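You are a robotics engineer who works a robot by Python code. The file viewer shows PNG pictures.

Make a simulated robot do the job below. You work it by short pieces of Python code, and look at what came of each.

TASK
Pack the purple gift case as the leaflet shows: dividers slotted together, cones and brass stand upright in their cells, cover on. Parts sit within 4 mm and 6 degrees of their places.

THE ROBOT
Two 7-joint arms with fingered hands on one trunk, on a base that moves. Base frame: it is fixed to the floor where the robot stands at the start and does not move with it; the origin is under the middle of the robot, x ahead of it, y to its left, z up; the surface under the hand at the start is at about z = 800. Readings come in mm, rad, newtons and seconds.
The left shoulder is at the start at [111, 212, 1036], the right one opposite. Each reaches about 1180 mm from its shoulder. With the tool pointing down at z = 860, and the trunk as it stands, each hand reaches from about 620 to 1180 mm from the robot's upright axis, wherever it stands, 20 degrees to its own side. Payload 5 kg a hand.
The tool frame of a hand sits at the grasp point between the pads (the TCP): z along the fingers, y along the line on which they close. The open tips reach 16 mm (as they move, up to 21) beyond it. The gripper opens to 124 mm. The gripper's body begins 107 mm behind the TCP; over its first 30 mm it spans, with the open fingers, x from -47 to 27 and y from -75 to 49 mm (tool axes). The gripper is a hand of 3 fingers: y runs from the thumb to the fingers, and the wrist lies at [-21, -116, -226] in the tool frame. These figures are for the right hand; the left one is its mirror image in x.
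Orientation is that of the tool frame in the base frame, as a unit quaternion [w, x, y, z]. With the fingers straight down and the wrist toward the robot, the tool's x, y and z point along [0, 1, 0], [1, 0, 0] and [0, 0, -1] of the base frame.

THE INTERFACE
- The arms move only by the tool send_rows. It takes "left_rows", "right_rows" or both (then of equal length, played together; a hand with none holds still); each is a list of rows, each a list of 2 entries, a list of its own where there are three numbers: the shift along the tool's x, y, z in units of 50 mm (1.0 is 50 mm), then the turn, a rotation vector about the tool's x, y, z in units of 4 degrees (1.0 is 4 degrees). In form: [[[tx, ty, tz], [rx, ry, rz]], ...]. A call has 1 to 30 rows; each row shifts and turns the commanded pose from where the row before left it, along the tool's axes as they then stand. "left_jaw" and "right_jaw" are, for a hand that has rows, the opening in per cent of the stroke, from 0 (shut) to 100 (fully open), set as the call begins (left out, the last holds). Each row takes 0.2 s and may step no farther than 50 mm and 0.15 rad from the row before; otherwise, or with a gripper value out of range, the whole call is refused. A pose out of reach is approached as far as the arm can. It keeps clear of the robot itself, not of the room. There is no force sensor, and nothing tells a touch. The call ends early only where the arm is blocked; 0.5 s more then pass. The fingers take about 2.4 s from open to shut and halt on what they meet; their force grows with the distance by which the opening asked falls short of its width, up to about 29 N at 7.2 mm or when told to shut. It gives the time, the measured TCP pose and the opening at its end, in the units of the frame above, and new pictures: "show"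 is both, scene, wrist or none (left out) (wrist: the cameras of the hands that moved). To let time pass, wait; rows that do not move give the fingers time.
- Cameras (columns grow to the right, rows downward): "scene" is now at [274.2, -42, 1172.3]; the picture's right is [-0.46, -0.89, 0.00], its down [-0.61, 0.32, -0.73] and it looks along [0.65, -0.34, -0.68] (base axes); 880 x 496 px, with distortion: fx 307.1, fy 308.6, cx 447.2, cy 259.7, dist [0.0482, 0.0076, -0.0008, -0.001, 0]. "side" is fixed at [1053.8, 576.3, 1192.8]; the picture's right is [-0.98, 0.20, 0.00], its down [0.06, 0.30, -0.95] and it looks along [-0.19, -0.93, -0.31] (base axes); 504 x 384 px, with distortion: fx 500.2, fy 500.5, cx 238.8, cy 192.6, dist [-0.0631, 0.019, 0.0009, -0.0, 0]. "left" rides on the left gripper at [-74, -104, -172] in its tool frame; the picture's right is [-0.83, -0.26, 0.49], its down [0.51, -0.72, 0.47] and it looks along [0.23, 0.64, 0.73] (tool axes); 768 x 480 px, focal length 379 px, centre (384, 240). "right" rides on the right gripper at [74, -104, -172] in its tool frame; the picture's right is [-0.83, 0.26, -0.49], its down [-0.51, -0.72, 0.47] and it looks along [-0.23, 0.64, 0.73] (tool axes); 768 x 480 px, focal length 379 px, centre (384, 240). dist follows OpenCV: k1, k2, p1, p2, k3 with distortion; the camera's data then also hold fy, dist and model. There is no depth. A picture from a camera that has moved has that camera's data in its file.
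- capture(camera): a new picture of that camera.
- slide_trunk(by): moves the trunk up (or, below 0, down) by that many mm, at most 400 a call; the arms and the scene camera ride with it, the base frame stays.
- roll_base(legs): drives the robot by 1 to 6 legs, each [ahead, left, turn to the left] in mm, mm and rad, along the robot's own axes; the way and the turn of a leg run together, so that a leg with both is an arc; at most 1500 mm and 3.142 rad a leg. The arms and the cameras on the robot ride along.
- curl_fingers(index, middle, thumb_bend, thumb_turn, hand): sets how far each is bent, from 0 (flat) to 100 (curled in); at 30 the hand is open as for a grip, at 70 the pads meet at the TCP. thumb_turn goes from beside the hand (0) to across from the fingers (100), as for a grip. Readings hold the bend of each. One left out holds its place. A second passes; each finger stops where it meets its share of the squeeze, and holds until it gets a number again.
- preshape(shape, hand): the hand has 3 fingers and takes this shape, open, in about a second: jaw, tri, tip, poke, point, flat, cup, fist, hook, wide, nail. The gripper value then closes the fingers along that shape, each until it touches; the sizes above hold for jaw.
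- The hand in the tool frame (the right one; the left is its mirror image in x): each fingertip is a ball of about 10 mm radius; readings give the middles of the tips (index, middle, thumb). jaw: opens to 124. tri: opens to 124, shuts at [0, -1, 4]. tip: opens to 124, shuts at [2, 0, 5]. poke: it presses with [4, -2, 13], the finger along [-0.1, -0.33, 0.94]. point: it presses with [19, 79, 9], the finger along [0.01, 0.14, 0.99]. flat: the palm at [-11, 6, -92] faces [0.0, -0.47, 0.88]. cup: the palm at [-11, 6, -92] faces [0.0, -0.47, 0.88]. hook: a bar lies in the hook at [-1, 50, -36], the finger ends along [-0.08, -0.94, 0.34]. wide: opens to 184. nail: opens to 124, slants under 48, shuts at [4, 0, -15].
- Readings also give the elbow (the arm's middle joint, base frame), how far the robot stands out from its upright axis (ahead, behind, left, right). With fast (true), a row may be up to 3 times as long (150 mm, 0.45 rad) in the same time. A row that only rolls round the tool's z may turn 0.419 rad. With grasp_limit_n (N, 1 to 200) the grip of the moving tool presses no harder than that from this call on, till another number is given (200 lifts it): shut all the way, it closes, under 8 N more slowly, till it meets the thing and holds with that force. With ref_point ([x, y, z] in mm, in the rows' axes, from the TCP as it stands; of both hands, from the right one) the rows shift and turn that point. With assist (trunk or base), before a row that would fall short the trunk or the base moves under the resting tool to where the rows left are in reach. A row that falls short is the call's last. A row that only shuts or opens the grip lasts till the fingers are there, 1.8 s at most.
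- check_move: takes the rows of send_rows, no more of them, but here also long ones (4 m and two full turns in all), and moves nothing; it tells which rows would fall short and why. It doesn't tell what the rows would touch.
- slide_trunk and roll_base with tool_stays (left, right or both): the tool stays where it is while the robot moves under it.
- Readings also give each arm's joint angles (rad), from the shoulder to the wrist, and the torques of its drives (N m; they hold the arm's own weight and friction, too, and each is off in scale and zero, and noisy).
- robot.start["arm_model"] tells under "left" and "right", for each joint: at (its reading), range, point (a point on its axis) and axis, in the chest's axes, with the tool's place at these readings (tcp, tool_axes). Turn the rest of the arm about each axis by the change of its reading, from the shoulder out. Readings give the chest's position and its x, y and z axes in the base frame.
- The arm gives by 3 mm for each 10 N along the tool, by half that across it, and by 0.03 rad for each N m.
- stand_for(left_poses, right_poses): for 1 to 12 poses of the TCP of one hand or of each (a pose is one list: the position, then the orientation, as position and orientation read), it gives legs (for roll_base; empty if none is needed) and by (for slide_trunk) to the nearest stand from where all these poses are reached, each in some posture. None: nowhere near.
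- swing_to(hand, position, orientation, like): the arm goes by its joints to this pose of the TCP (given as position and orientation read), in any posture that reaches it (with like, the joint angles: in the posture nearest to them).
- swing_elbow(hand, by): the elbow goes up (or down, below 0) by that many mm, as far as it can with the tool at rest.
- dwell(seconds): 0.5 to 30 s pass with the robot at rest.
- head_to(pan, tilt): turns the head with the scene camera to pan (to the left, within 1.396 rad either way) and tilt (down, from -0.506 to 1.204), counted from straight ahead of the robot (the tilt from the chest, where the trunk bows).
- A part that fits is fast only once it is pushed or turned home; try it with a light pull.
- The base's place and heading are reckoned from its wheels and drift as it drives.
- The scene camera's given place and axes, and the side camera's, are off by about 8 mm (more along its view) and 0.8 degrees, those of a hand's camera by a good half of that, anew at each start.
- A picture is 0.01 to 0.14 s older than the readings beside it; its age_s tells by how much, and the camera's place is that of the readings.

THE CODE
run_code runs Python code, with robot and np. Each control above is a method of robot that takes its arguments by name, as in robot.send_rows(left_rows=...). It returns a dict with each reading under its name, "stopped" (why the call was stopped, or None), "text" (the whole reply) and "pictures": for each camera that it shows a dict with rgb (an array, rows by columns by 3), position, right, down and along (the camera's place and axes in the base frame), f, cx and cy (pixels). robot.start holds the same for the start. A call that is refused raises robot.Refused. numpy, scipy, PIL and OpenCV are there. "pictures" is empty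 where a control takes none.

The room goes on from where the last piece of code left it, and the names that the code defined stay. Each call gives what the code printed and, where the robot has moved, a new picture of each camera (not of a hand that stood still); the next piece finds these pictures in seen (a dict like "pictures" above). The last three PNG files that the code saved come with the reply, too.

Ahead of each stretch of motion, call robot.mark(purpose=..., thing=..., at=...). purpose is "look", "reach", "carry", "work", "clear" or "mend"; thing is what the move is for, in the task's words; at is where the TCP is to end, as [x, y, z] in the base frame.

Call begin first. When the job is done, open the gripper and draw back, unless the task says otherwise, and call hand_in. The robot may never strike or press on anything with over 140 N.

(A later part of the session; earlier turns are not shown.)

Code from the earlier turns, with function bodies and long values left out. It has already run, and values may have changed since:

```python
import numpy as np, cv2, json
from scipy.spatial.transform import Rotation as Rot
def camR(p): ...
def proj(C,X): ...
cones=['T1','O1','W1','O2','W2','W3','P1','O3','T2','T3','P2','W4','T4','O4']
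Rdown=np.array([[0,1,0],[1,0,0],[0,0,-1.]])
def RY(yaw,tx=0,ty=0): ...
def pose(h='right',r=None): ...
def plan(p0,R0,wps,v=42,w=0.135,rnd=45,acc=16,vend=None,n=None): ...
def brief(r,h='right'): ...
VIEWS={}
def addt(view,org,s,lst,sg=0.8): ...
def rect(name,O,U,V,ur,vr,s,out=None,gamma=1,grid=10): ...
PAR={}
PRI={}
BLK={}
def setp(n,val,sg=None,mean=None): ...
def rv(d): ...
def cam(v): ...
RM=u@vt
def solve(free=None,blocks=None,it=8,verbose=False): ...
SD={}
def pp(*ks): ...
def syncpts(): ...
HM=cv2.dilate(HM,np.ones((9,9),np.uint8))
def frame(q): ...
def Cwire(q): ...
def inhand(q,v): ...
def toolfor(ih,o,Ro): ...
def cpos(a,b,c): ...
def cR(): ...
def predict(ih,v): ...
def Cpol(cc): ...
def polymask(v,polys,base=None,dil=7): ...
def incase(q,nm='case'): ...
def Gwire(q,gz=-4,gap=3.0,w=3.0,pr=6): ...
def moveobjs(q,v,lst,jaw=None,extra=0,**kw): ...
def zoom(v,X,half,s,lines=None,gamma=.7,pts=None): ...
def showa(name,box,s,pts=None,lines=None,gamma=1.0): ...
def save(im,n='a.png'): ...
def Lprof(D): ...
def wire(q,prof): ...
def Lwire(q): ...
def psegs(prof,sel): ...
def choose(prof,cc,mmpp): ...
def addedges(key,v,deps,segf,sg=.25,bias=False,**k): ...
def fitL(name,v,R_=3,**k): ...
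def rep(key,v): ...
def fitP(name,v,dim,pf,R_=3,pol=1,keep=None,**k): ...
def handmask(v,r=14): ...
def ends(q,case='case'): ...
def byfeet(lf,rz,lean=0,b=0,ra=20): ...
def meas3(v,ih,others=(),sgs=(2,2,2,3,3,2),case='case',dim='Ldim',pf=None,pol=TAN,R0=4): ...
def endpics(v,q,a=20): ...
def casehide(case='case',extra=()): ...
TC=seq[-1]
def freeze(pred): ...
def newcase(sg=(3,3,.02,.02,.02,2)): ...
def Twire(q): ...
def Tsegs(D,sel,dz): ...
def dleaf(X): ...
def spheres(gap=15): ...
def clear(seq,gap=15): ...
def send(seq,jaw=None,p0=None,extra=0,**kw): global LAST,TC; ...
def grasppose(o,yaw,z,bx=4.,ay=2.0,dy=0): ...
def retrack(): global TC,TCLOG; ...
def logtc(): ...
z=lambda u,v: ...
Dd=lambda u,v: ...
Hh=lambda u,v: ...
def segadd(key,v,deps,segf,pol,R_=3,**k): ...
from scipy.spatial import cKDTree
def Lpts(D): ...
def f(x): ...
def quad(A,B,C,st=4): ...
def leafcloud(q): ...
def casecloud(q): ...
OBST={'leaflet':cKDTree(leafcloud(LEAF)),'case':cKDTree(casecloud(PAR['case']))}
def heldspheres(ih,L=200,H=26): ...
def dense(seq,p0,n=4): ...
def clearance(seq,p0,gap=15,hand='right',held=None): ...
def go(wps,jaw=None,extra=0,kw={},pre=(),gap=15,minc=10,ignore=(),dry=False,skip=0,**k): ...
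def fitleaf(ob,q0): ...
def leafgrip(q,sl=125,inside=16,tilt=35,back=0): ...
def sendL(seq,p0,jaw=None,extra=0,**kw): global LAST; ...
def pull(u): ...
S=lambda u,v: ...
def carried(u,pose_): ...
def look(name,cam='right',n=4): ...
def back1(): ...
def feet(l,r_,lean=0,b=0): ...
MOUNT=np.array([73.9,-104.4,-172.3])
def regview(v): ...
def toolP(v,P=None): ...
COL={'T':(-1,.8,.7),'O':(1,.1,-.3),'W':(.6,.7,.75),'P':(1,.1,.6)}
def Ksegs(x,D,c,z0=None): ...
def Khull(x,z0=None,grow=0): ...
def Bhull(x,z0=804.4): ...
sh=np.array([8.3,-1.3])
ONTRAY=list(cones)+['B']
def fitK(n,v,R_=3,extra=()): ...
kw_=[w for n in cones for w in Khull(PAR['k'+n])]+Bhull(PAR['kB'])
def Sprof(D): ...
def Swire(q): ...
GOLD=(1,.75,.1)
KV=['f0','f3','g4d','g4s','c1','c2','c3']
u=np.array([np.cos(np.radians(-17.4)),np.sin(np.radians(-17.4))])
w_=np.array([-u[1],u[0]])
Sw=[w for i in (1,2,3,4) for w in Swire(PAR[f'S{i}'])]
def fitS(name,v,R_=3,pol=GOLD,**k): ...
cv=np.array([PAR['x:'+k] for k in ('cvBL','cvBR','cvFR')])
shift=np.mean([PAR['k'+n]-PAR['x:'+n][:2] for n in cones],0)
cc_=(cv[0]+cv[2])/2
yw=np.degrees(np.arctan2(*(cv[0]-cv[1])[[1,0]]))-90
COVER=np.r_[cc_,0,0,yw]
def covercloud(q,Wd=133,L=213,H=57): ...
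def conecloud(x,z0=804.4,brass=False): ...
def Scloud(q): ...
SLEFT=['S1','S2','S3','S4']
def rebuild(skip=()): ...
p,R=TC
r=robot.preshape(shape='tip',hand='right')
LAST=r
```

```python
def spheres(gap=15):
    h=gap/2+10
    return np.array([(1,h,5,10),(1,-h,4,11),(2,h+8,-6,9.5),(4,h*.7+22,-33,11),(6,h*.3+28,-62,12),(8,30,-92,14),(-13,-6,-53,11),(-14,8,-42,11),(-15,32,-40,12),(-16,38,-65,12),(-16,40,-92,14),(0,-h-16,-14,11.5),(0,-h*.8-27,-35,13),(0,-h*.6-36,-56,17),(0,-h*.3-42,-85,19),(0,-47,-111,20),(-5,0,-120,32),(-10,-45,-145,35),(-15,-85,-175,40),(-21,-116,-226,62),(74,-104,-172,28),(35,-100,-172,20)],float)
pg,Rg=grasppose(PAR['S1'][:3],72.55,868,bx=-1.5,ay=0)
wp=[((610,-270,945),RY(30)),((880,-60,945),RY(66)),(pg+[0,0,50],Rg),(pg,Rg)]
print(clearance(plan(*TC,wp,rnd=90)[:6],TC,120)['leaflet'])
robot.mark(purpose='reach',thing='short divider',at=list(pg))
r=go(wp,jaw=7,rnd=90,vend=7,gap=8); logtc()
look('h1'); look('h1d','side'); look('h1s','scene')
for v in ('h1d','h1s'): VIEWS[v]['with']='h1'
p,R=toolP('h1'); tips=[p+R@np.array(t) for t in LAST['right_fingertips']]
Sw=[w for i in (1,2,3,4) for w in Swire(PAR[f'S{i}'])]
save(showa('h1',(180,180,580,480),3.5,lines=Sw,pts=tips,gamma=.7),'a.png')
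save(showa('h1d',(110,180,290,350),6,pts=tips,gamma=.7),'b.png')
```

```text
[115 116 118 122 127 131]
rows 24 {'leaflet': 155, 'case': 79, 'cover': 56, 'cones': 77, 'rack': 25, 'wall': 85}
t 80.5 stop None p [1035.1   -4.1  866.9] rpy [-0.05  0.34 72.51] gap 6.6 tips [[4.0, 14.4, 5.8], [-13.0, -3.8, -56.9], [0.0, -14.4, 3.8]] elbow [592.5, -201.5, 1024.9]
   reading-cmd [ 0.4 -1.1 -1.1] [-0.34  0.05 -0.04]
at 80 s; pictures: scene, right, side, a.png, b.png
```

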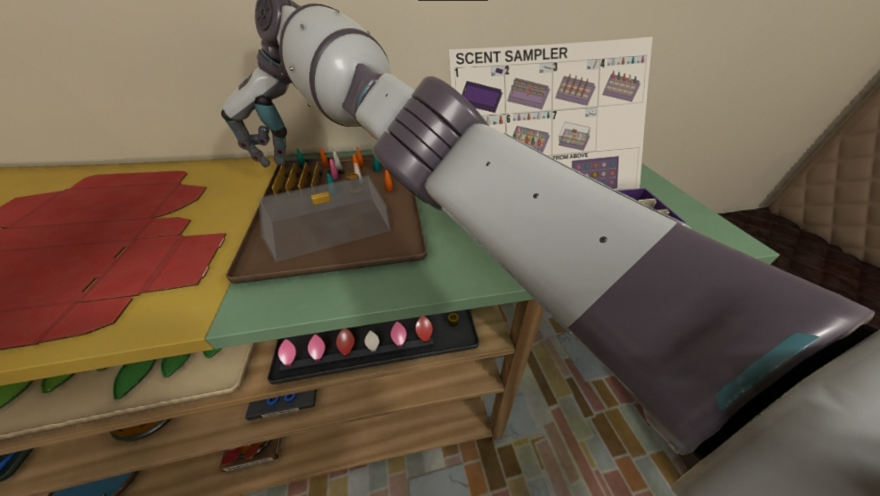

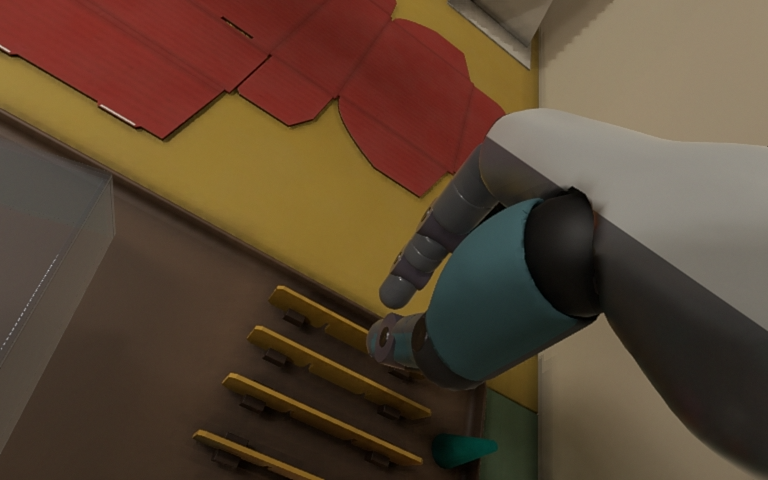

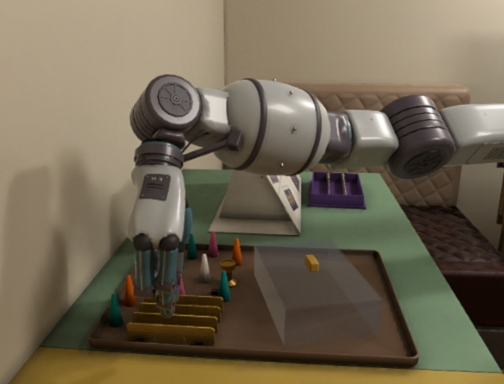

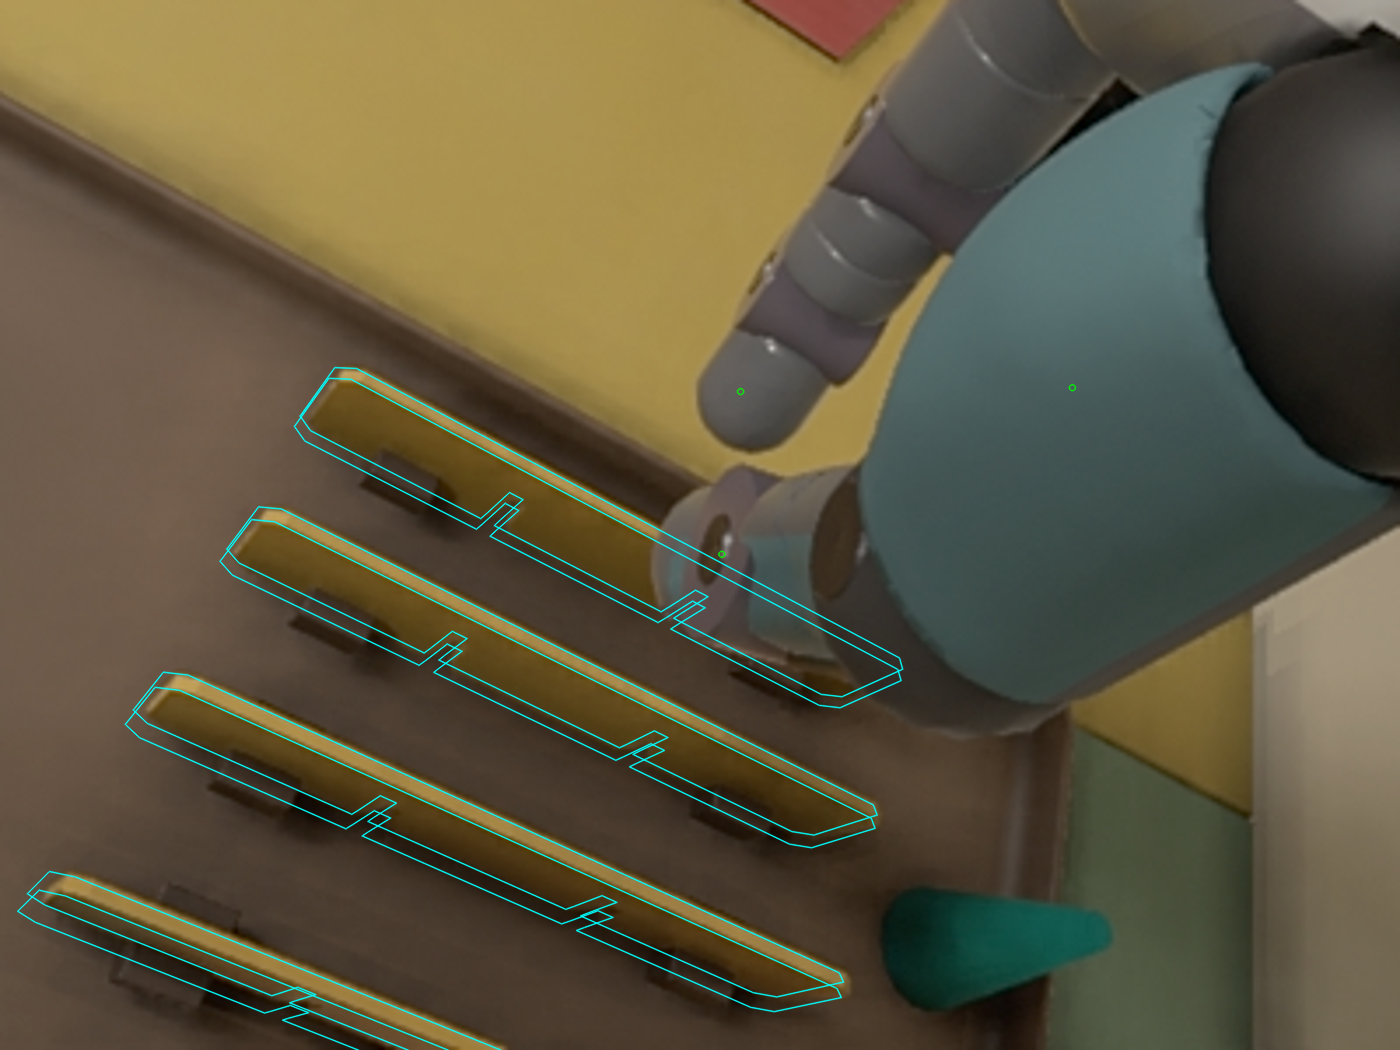

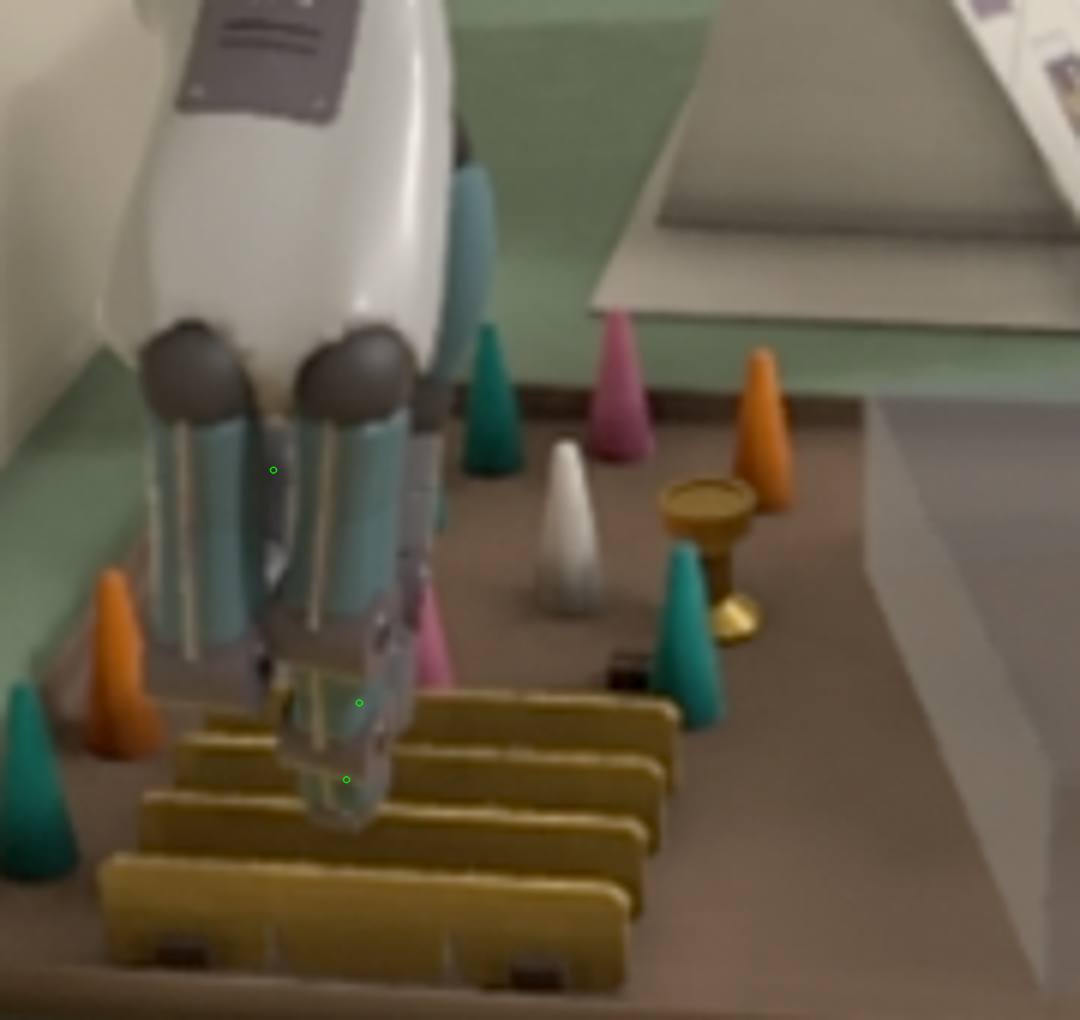

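```python
HANDTIP=np.array([(379,292),(383,278),(392,255),(414,228),(424,208),(436,198),(452,174),(478,145),(490,122),(515,108),(555,109),(620,130),(700,142),(768,146),(768,480),(750,474),(700,440),(640,375),(603,320),(560,345),(490,380),(462,391),(435,383),(415,369),(378,363),(365,345),(368,328),(384,315),(385,305)])
HM=np.zeros((480,768),np.uint8); cv2.fillPoly(HM,[HANDTIP],1); HM=cv2.dilate(HM,np.ones((7,7),np.uint8))
addt('h1',(180,180),3.5,[(0,(752,397))],1.2); syncpts()
nS=len(Sprof(PAR['Sdim'])[0]); TOPK=lambda j:j in (0,1,2,3,nS-1)
for R_ in (4,2,1.5):
    for i in (1,2,3,4): fitS(f'S{i}','h1',R_,keep=TOPK)
    fitK('T1','h1',R_)
    if R_==4: solve(free=['S1','S2','S3','S4','v:h1'])
    else: solve(it=4)
for i in (1,2,3,4): rep(f'S{i}','h1')
pp('S1','S2','S3','S4','Sdim','Kdim','cam:right','v:h1','case','L2')
o,R=frame(PAR['S2'])
save(np.vstack([rect('h1',o-1.2*R[:,0],-R[:,1],R[:,2],(-65,65),(-30,8),11,gamma=.6,grid=10),rect('h1d',frame(PAR['S1'])[0]+1.2*R[:,0],-R[:,1],R[:,2],(-65,65),(-30,8),11,gamma=.6,grid=10)]))
```

```text
S1 h1 1:0.04(56) 2:-0.09(2) 3:0.11(9)
S2 h1 0:-0.18(1) 1:0.00(122) 2:-0.02(2) 3:0.10(7) 19:0.01(10)
S3 h1 0:0.15(1) 1:-0.04(132) 2:0.09(2) 3:0.03(6) 19:-0.02(11)
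S4 h1 1:-0.00(68) 2:0.07(3) 3:-0.14(4)
S1 [1033.64   -1.9   829.1     0.02    1.07   72.55] ± [0.45 0.42 0.19 0.13 0.9  0.12]
S2 [1025.58  -27.82  829.07    0.03   -0.13   72.5 ] ± [0.44 0.4  0.19 0.13 0.47 0.09]
S3 [1017.45  -53.58  828.96    0.15    0.42   72.59] ± [0.43 0.39 0.19 0.13 0.41 0.09]
S4 [1009.24  -79.41  829.23    0.06    0.94   72.54] ± [0.44 0.38 0.2  0.15 0.7  0.1 ]
Sdim [118.77  26.     2.28  40.     2.8    2.9   13.3    3.16   3.  ] ± [0.24 0.3  0.13 0.05 0.3  1.   1.   0.17 0.5 ]
Kdim [804.58  45.56   9.97   3.08] ± [0.1  0.1  0.02 0.03]
cam:right [-3.68  3.89  4.76 -0.1  -0.09  0.07] ± [0.28 0.27 0.29 0.05 0.05 0.05]
v:h1 [-0.25  0.2   0.08  0.22 -0.08 -0.1 ] ± [0.38 0.36 0.3  0.11 0.12 0.07]
case [ 539.44 -587.56  832.67   -0.07   -0.01  -10.72] ± [0.45 0.44 0.02 0.02 0.02 0.11]
L2 [682.41 -95.42 829.14  -0.02  -0.   -17.76] ± [0.33 0.36 0.34 0.04 0.05 0.06]
at 80 s; pictures: a.png
```

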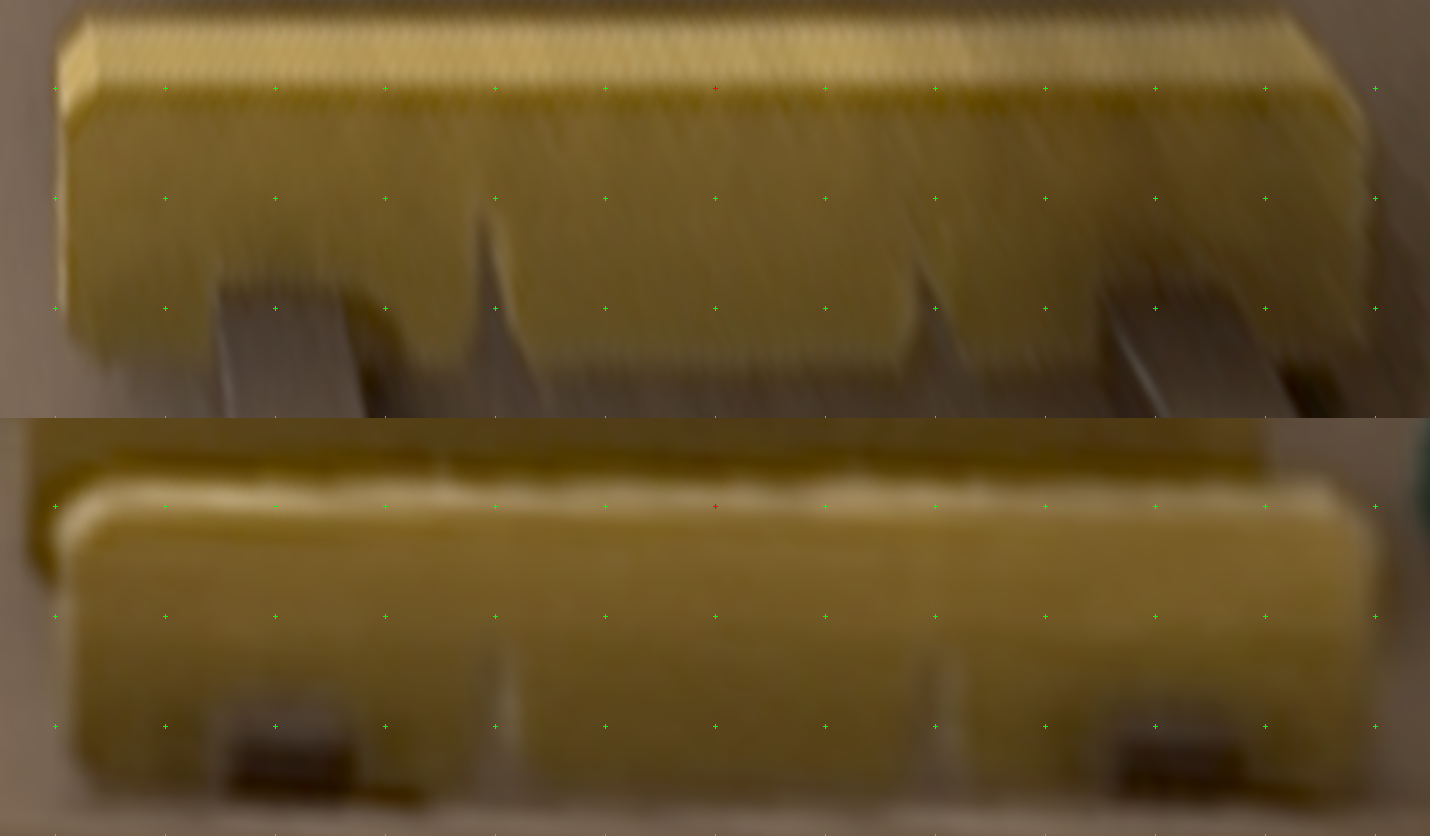

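```python
PRI['Kdim']=(np.array([805,48,10.3,3]),np.array([3,3,1,1]))
PAR['Sdim'][5]=6.2; PAR['Sdim'][8]=4.5; PRI['Sdim']=(np.array([119.3,26,2.3,40,2.7,6.2,13.4,3.1,4.5]),np.array([1,.3,.2,.05,.2,.4,.3,.3,.4]))
def gsolve(it=5):
    cs_=[k for k in PAR if k.startswith('case') and any(k in b[0] for kk,b in BLK.items() if kk[0]!='casez')]
    for k in cs_: PRI[k]=(np.r_[PRI[k][0][:2],832.8,0,0,PRI[k][0][5]],np.array([15,15,5,.05,.05,4]))
    BLK[('casez','',0)]=(cs_,lambda P,cs_=cs_:np.array([(P[k][2]-P[cs_[0]][2])/.03 for k in cs_[1:]]))
    solve(it=it); BLK.pop(('casez','',0))
for k in SLEFT: PRI[k]=(np.r_[PAR[k][:2],830.3,0,0,72.55],np.array([5,5,3,.1,1,1]))
gsolve()
pp('S1','S2','S3','S4','Sdim','Ldim','Cdim','Kdim','cam:right','v:h1','case','L2')
for k in [k for k in BLK if k[0]=='tip']: print(k,BLK[k][1](PAR))
p,R=toolP('h1'); print(p,TC[0],[R.T@(PAR[k][:3]-p) for k in ('S1','S2')])
```

```text
S1 [1032.87   -2.42  831.08   -0.02    0.57   72.54] ± [0.47 0.43 0.39 0.09 0.69 0.12]
S2 [1024.83  -28.25  831.02   -0.01   -0.19   72.48] ± [0.46 0.4  0.39 0.09 0.43 0.09]
S3 [1016.7   -53.94  830.89    0.04    0.27   72.57] ± [0.46 0.39 0.39 0.09 0.38 0.08]
S4 [1008.55  -79.71  831.13    0.01    0.74   72.51] ± [0.45 0.38 0.39 0.09 0.58 0.1 ]
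Sdim [118.31  26.     2.32  40.     2.7    6.2   13.4    3.14   4.5 ] ± [0.24 0.3  0.13 0.05 0.2  0.4  0.3  0.15 0.4 ]
Ldim [199.12  25.94   2.19  40.     2.69   6.53  13.42   3.09   4.61] ± [0.17 0.13 0.08 0.03 0.07 0.18 0.07 0.05 0.25]
Cdim [125.77 205.66   2.89  27.52 137.62 217.58   2.96  40.  ] ± [0.1  0.16 0.01 0.35 0.14 0.17 0.36 0.1 ]
Kdim [806.9   45.31   9.94   3.07] ± [0.38 0.11 0.02 0.03]
cam:right [-3.32  3.57  4.1  -0.09 -0.06  0.08] ± [0.28 0.27 0.34 0.05 0.05 0.05]
v:h1 [-0.71 -0.02  0.55  0.21 -0.05 -0.09] ± [0.38 0.36 0.31 0.11 0.12 0.07]
case [ 539.73 -587.61  832.18    0.02   -0.    -10.78] ± [0.46 0.45 0.33 0.05 0.05 0.11]
L2 [682.39 -95.8  830.25  -0.02  -0.   -17.83] ± [0.33 0.36 0.41 0.04 0.05 0.07]
('tip', 'a1', 0) [-2.36  3.08]
('tip', 'a1', 1) [0.44 0.56]
('tip', 'a1d', 2) [0.24 1.45]
('tip', 'a1d', 3) [-0.24  0.  ]
('tip', 'a2', 4) [ 0.06 -0.82]
('tip', 'a2', 5) [ 0.96 -0.54]
('tip', 'a2d', 6) [0.58 0.35]
('tip', 'h1', 7) [-1.99 -1.18]
[1033.93   -3.66  868.2 ] [1035.02   -3.48  867.41] [array([ 1.44,  0.88, 37.12]), array([  1.28, -26.17,  37.2 ])]
at 80 s; pictures: none, as the robot has not moved
```

```python
def Sgrasp(n,dz=0,y0=-1.5):
    R=RY(PAR[n][5]); p=PAR[n][:3]-R[:,0]*1.2-R[:,1]*y0; p[2]=np.mean([PAR[k][2] for k in ('S1','S2','S3','S4')])-.3+dz; return p,R
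def measS(v,R0=3):
    look(v)
    for R_ in (R0,1.5):
        for n in SLEFT: fitS(n,v,R_,keep=TOPK)
        for n in ONTRAY:
            if n!='B': fitK(n,v,R_)
        solve(free=['v:'+v])
    p,R=toolP(v); pp('v:'+v); rep(SLEFT[0],v); print('in tool',[R.T@(PAR[k][:3]-p) for k in SLEFT[:2]],'rpy',Rot.from_matrix(R@Rdown.T).as_euler('xyz',degrees=True))
def goto(v,wps,jaw=None,extra=0,kw={},**k):
    """small move planned from the pose that the pictures give"""
    p0=toolP(v); return send(plan(*p0,wps,**k),jaw,p0=p0,extra=extra,**kw)
robot.mark(purpose='reach',thing='short divider',at=list(Sgrasp('S1')[0]))
r=goto('h1',[Sgrasp('S1',24),Sgrasp('S1',15)],v=12,acc=8,vend=5,rnd=5)
measS('h2')
```

```text
Traceback (most recent call last):
  File "code70", line 16, in <module>
    r=goto('h1',[Sgrasp('S1',24),Sgrasp('S1',15)],v=12,acc=8,vend=5,rnd=5)
TypeError: goto() got multiple values for argument 'v'
at 80 s; pictures: none, as the robot has not moved
```

```python
def goto(view,wps,jaw=None,extra=0,kw={},**k):
    p0=toolP(view); return send(plan(*p0,wps,**k),jaw,p0=p0,extra=extra,**kw)
r=goto('h1',[Sgrasp('S1',24),Sgrasp('S1',15)],v=12,acc=8,vend=5,rnd=5)
measS('h2')
```

```text
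t 81.6 stop None p [1035.8   -2.1  845.4] rpy [-0.05  0.34 72.51] gap 6.6 tips [[4.0, 14.4, 5.8], [-13.0, -3.8, -56.9], [0.0, -14.4, 3.8]] elbow [591.5, -196.3, 1013.2]
   reading-cmd [ 0.28 -0.93  0.47] [-0.36 -0.03 -0.17]
v:h2 [-0.77 -0.17  0.55  0.09  0.01 -0.16] ± [0.04 0.03 0.08 0.07 0.08 0.02]
S1 h2 1:-0.03(56) 2:-0.13(2) 3:0.03(10)
in tool [array([ 1.61, -1.56, 14.89]), array([  1.45, -28.61,  14.99])] rpy [ 0.01  0.09 72.37]
at 82 s; pictures: scene, right, side
```

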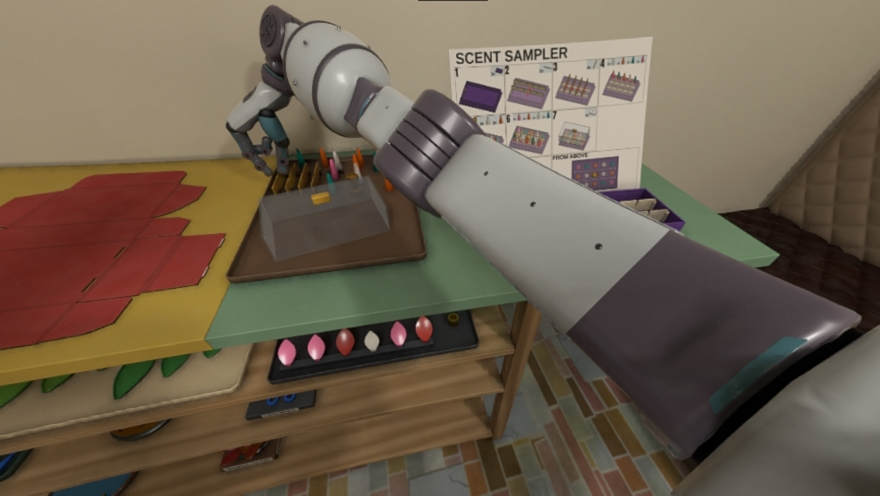

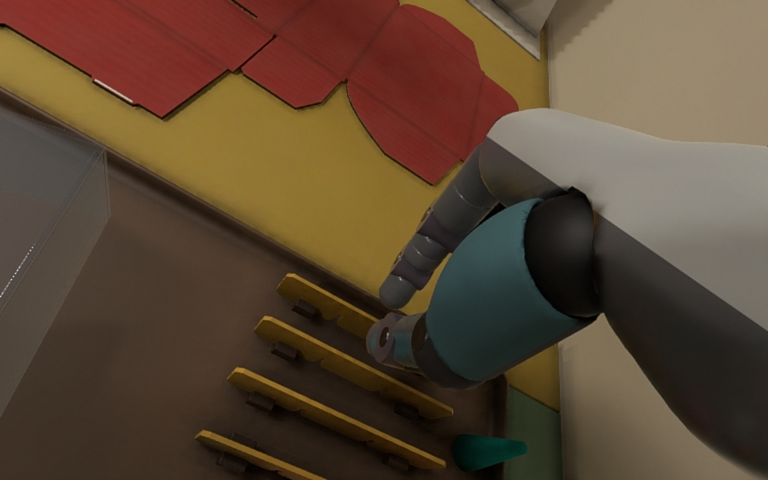

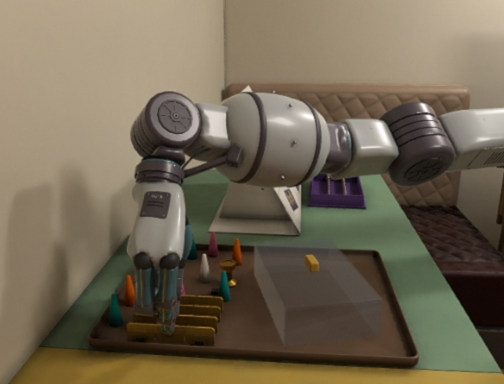

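```python
r=goto('h2',[Sgrasp('S1',0)],v=6,acc=5,vend=3)
r=send([TC],jaw=0,extra=1,grasp_limit_n=15)
def measheld(v,q0,sgs=(3,3,2,3,6,4),mask=None,R0=5,keep=None):
    look(v); nm='h'+v; setp(nm,q0,sgs)
    for R_ in (R0,2.5,1.5):
        fitS(nm,v,R_,mask=mask,keep=keep); solve(free=[nm])
    rep(nm,v); ih=inhand(PAR[nm],v); print('in hand',ih[0],np.degrees(Rot.from_matrix(Rdown@ih[1]).as_rotvec()),'sd',SD[nm]); return ih
IH=measheld('h3',PAR['S1'],keep=TOPK)
save(showa('h3',(220,210,520,430),4.5,lines=Swire(PAR['hh3']),gamma=.7),'a.png')
```

```text
t 82.8 stop None p [1034.7   -2.4  829.2] rpy [-0.15  0.21 72.75] gap 6.5 tips [[3.7, 12.5, 6.1], [-13.0, -3.8, -56.9], [0.0, -14.4, 3.8]] elbow [588.9, -194.6, 1002.1]
   reading-cmd [-0.39 -1.31 -0.49] [-0.34 -0.12 -0.11]
t 83.9 stop None p [1034.6   -1.1  829.5] rpy [-0.15  0.21 72.75] gap 0.0 tips [[3.7, 7.2, 5.0], [-12.5, -4.8, -62.3], [0.2, -9.4, 3.0]] elbow [588.9, -194.6, 1002.1]
   reading-cmd [-0.49 -0.01 -0.19] [-0.34 -0.12 -0.11]
hh3 h3 1:0.04(49) 2:-0.05(3) 3:-0.01(13)
in hand [ 1.59 -0.17 -1.72] [0.64 3.48 0.33] sd [0.5  1.1  1.82 0.64 4.1  0.39]
at 84 s; pictures: scene, right, side, a.png
```

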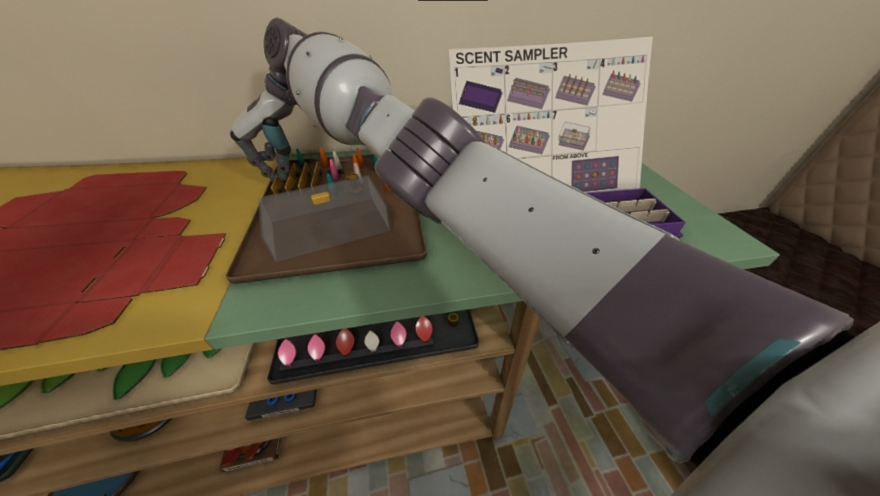

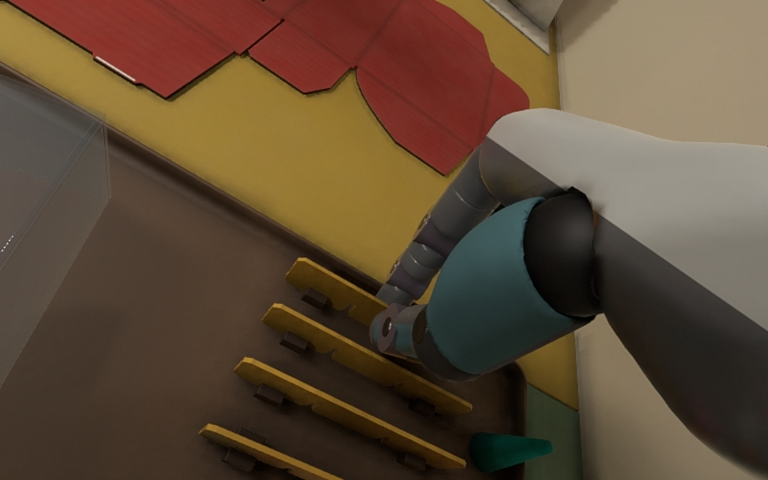

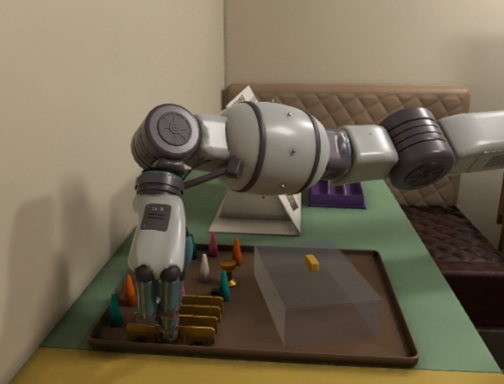

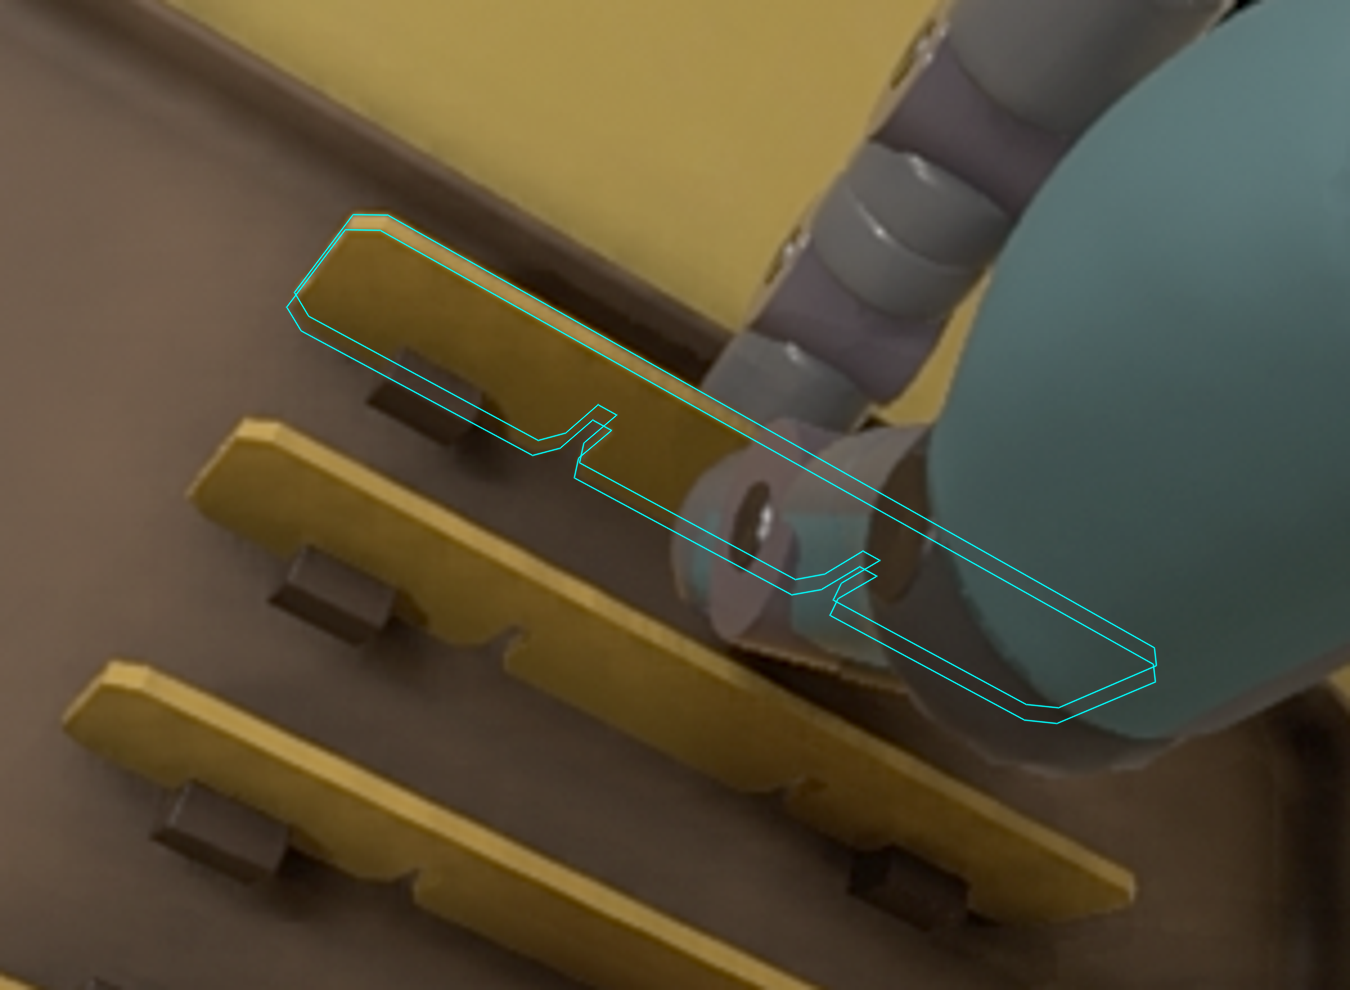

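```python
SLEFT.remove('S1'); rebuild(); HELD=heldspheres(IH,120)
p,R=TC
robot.mark(purpose='carry',thing='short divider',at=list(cpos(0,60,30)))
r=go([(p+[0,0,55],R)],gap=0,v=20,acc=6,vend=15,ignore=('rack',))
look('h4d','side',8); look('h4s','scene',8)
def heldfit(v,ih,sgs=(2,2,2,3,8,8),R0=8,use=('d',)):
    look(v)
    for u in use: VIEWS[v+u]['with']=v
    nm='h'+v; setp(nm,predict(ih,v),sgs); return nm
nm=heldfit('h4',IH)
save(np.hstack([showa('h4',(240,220,480,400),4,lines=Swire(PAR[nm]),gamma=.7),showa('h4d',(110,240,230,330),8,lines=Swire(PAR[nm]),gamma=.7)[:, :640]]),'a.png')
```

```text
rows 6 {'leaflet': 229, 'case': 522, 'cover': 87, 'cones': 36, 'rack': 2, 'wall': 84}
t 85.6 stop None p [1035.8   -0.   884.6] rpy [-0.15  0.21 72.75] gap 0.0 tips [[5.4, 6.9, 5.4], [-13.1, -2.8, -71.1], [0.6, -9.0, 3.1]] elbow [591.5, -187.0, 1045.7]
   reading-cmd [ 0.71  1.09 -0.09] [-0.34 -0.12 -0.11]
at 86 s; pictures: scene, right, side, a.png
```

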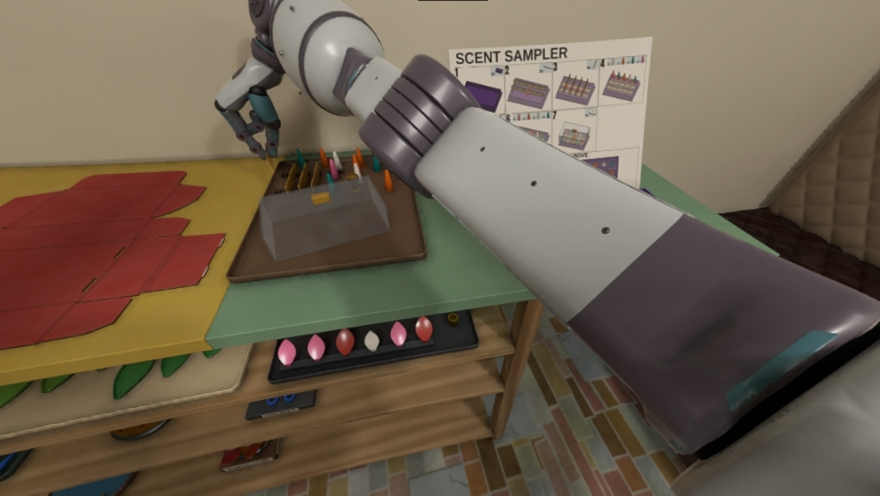

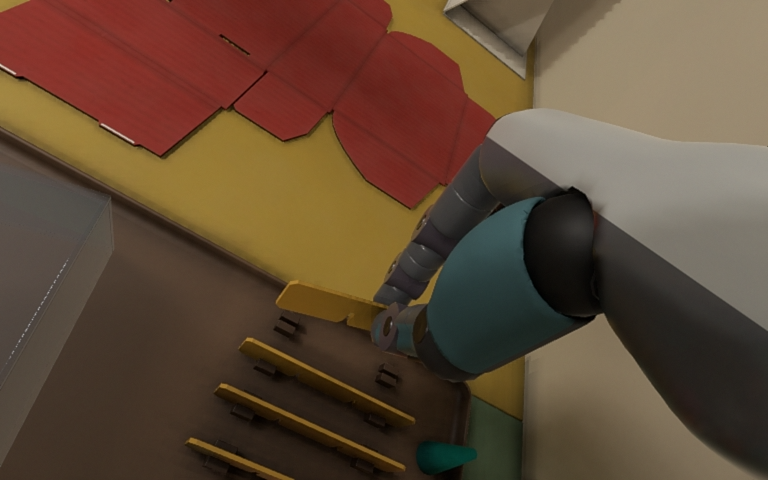

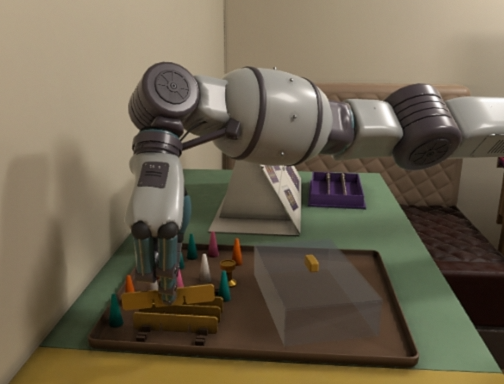

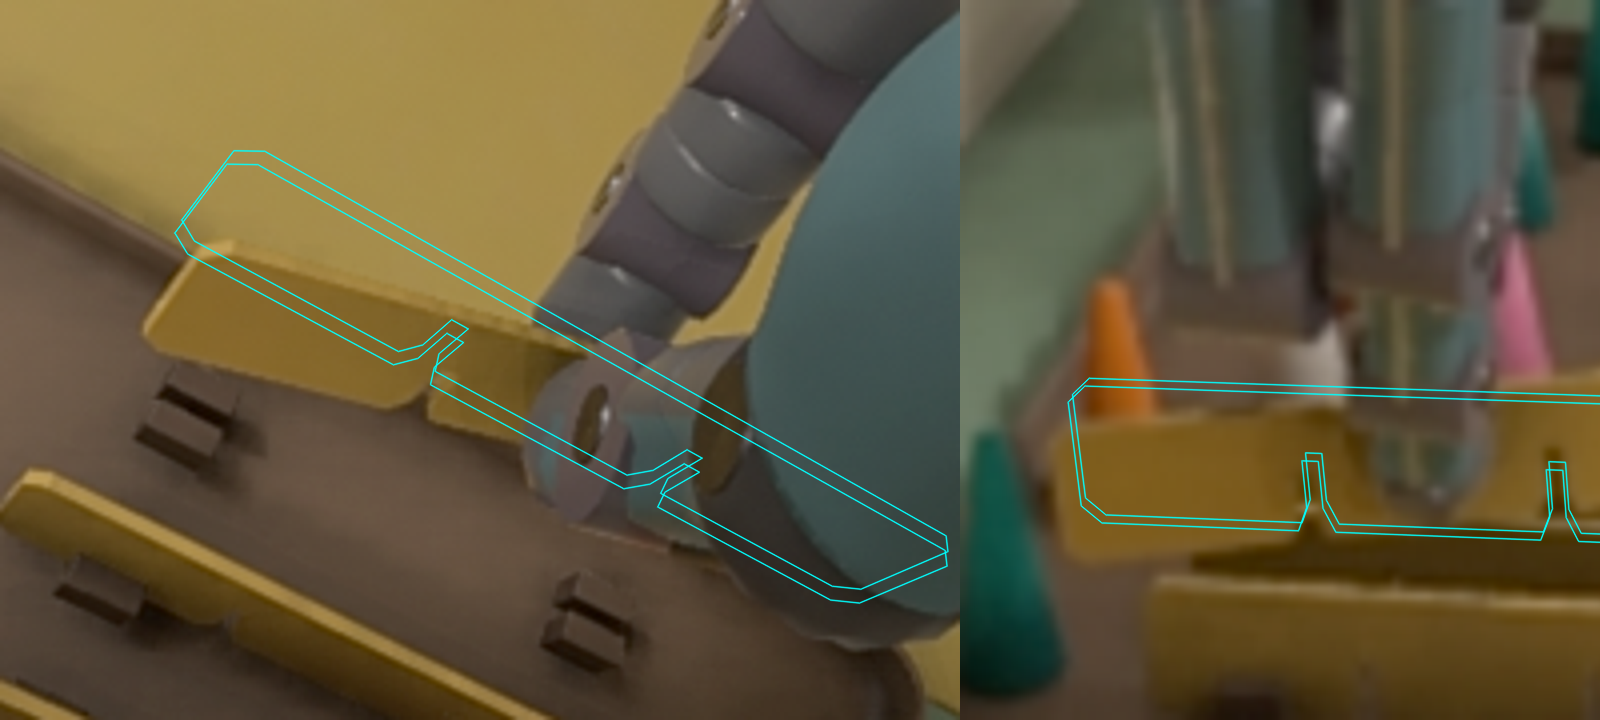

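```python
q=PAR[nm].copy(); q[5]+=14; q[4]=5; setp(nm,q,[3,3,2,3,6,6])
def Sfit(nm,v,others=(),Rs=(6,3,1.5),side=True,occl=None,free=()):
    for R_ in Rs:
        fitS(nm,v,R_,mask=polymask(v,others,dil=5),occl=occl,minc=4)
        if side and R_<5:
            fitS(nm,v+'d',min(R_,2),mask=polymask(v+'d',others,base=handmask(v+'d'),dil=3),occl=occl,minc=6)
        solve(free=[nm,*free])
    rep(nm,v); rep(nm,v+'d'); ih=inhand(PAR[nm],v); print('in hand',ih[0],np.degrees(Rot.from_matrix(Rdown@ih[1]).as_rotvec()),'sd',SD[nm]); return ih
def handmask(v,r=14):
    p,R=toolP(v); f=np.linspace(0,2*np.pi,8,endpoint=False); C=cam(v); h,w=VIEWS[v]['p']['rgb'].shape[:2]; m=np.zeros((h,w),np.uint8)
    for s_ in spheres(3):
        X=p+R@s_[:3]; d=(X-C['c'])@C['R'][:,2]
        if d>60: cv2.circle(m,tuple(int(a) for a in proj(C,X)),int((s_[3]+3)*C['f']/d+1.5),1,-1)
    return m
IH=Sfit(nm,'h4',others=[Swire(PAR[k]) for k in SLEFT])
save(np.hstack([showa('h4',(240,220,480,400),4,lines=Swire(PAR[nm]),gamma=.7),showa('h4d',(110,240,230,330),8,lines=Swire(PAR[nm]),gamma=.7)]),'a.png')
```

```text
hh4 h4 1:-0.33(31) 2:0.62(3) 3:0.03(13) 4:0.04(2) 5:-0.02(37) 6:-0.05(2) 10:0.24(1) 11:-0.01(10)
hh4 h4d 1:-0.07(33) 3:-0.72(4) 17:-0.30(6) 19:0.27(6)
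in hand [ 1.57 -0.56 -2.05] [ 0.27  5.6  14.4 ] sd [0.05 0.09 0.09 0.12 0.15 0.1 ]
at 86 s; pictures: a.png
```

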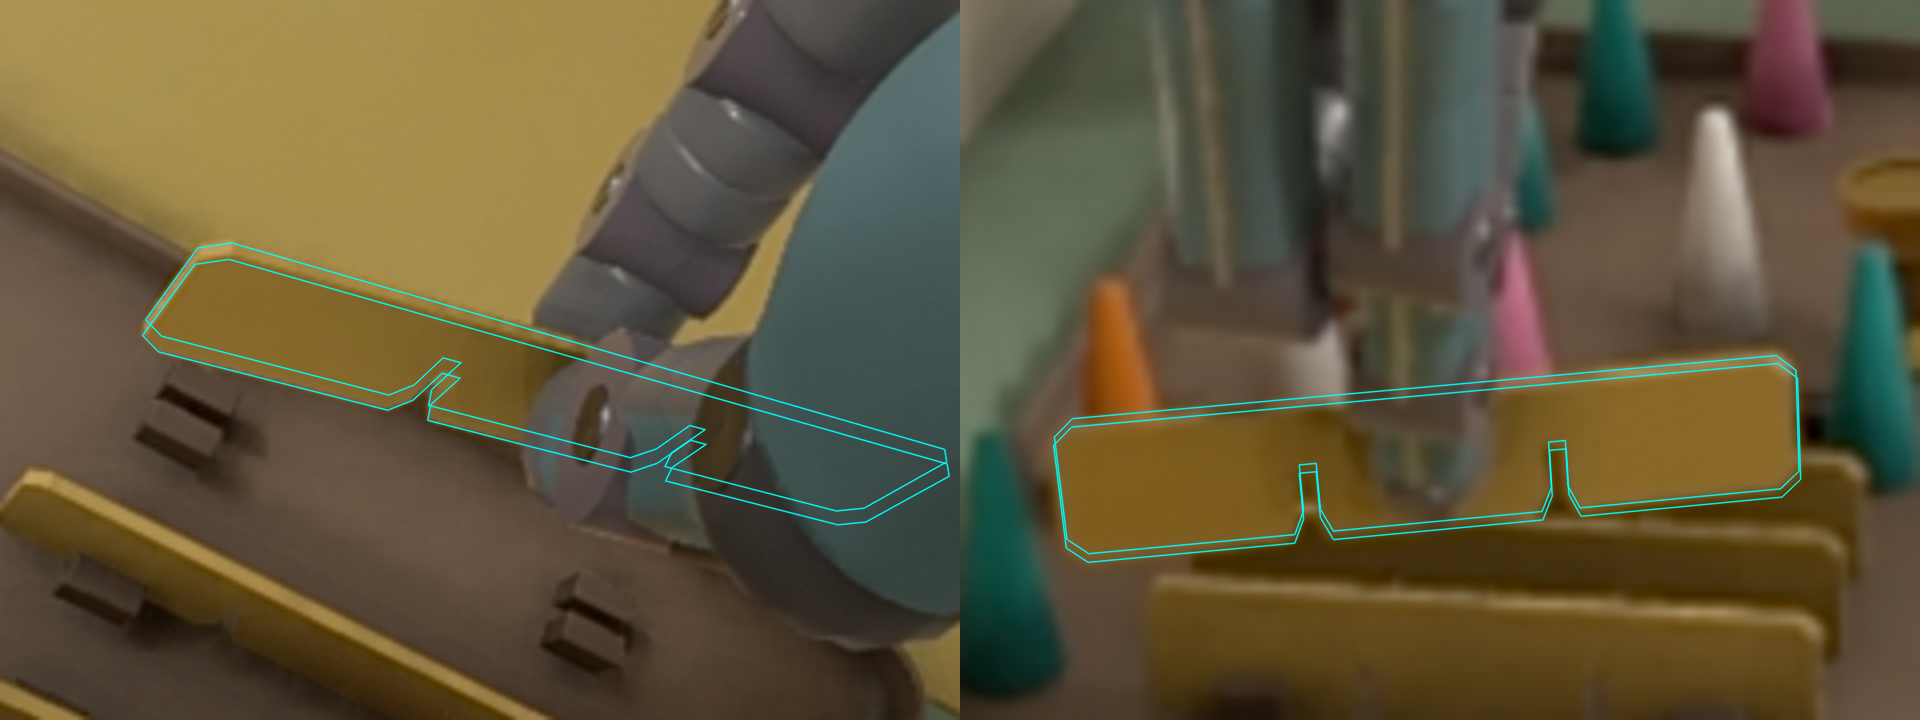

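```python
HELD=heldspheres(IH,120)
def Starget(b,z,a=0,rot=(0,0,0)): return cpos(a,b,z),cR()@rv(rot)@rv([0,0,90])
pt,Rt=toolfor(IH,*Starget(60,33)); print(pt,Rot.from_matrix(Rt@Rdown.T).as_euler('xyz',degrees=True))
p,R=TC
robot.mark(purpose='carry',thing='short divider',at=list(pt))
r=go([(p+[-15,0,50],R),((800,-110,945),RY(68)),((590,-320,930),Rt),(pt+[0,0,35],Rt),(pt,Rt)],gap=0,rnd=80,acc=12,vend=6,minc=5); logtc()
def longs(): return [Lwire(np.r_[cpos(a,0,0),0,0,PAR['case'][5]]) for a in (20,-20)]
look('i1'); look('i1s','scene',8); look('i1d','side',8)
for u in 'sd': VIEWS['i1'+u]['with']='i1'
q=predict(IH,'i1')
save(showa('i1',(170,160,600,480),3.5,lines=Swire(q)+Cwire(PAR['case'])[:2]+longs()[0]+longs()[1],gamma=.7),'a.png')
save(np.hstack([zoom('i1s',cpos(0,60,10),35,10,Swire(q)),zoom('i1d',cpos(0,60,10),35,10,Swire(q))]),'b.png')
```

```text
[ 552.67 -528.66  863.21] [ 0.44 -5.6  64.79]
rows 25 {'leaflet': 69, 'case': 6, 'cover': 42, 'cones': 56, 'rack': 33, 'wall': 85}
time: 88.3
left_position: [697.9, 380.6, 1091.3]
left_orientation: [0.001, 0.643, 0.766, 0.001]
left_finger_gap: 37.1
left_shape: jaw
left_bend: [58.0, 58.0, 57.0, 100.0]
left_fingertips: [[-7.9, 27.6, 5.7], [15.0, 27.7, 4.6], [0.0, -28.6, 2.7]]
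left_joint angles: [2.616, 1.22, -1.372, 1.96, 1.384, -1.623, 0.867]
left_joint torques: [25.57, -11.68, 14.96, -4.65, -1.44, 0.62, 0.16]
left_elbow: [291.2, 648.2, 1115.3]
right_position: [767.1, -143.3, 943.9]
right_orientation: [0.011, 0.196, 0.981, 0.008]
right_finger_gap: 0.0
right_shape: tip
right_bend: [70.0, 100.0, 71.0, 100.0]
right_fingertips: [[5.4, 6.9, 5.4], [-13.1, -2.8, -71.1], [0.6, -9.0, 3.1]]
right_joint angles: [1.765, 0.623, -0.55, 1.761, 1.442, -1.676, -0.293]
right_joint torques: [37.16, 6.01, 12.49, 7.63, 0.36, 1.45, -0.03]
right_elbow: [480.3, -473.1, 875.4]
right joints allow a turn about the tool's z of: [3.491, -2.618]
trunk travel left (down, up): [-225.0, 338.0]
robot x, y, heading: [-1.4, 1.8, -0.004]
stands out: [813.0, 303.0, 734.0, 571.0]
chest position: [95.2, 0.6, 1047.4]
chest axes: [[0.7809, -0.0001, -0.6246], [-0.0003, 1.0, -0.0005], [0.6246, 0.0006, 0.7809]]
head pan, tilt: [-0.48, 0.752]
stopped in row 12 (right hand): the arm was blocked; the commanded pose is now the measured one
t 88.3 stop stopped in row 12 (right hand): the arm was blocked; the commanded pose is now the measured one p [ 767.1 -143.3  943.9] rpy [-1.06 -1.15 67.41] gap 0.0 tips [[5.4, 6.9, 5.4], [-13.1, -2.8, -71.1], [0.6, -9.0, 3.1]] elbow [480.3, -473.1, 875.4]
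   reading-cmd [0. 0. 0.] [0. 0. 0.]
at 88 s; pictures: scene, right, side, a.png, b.png
```

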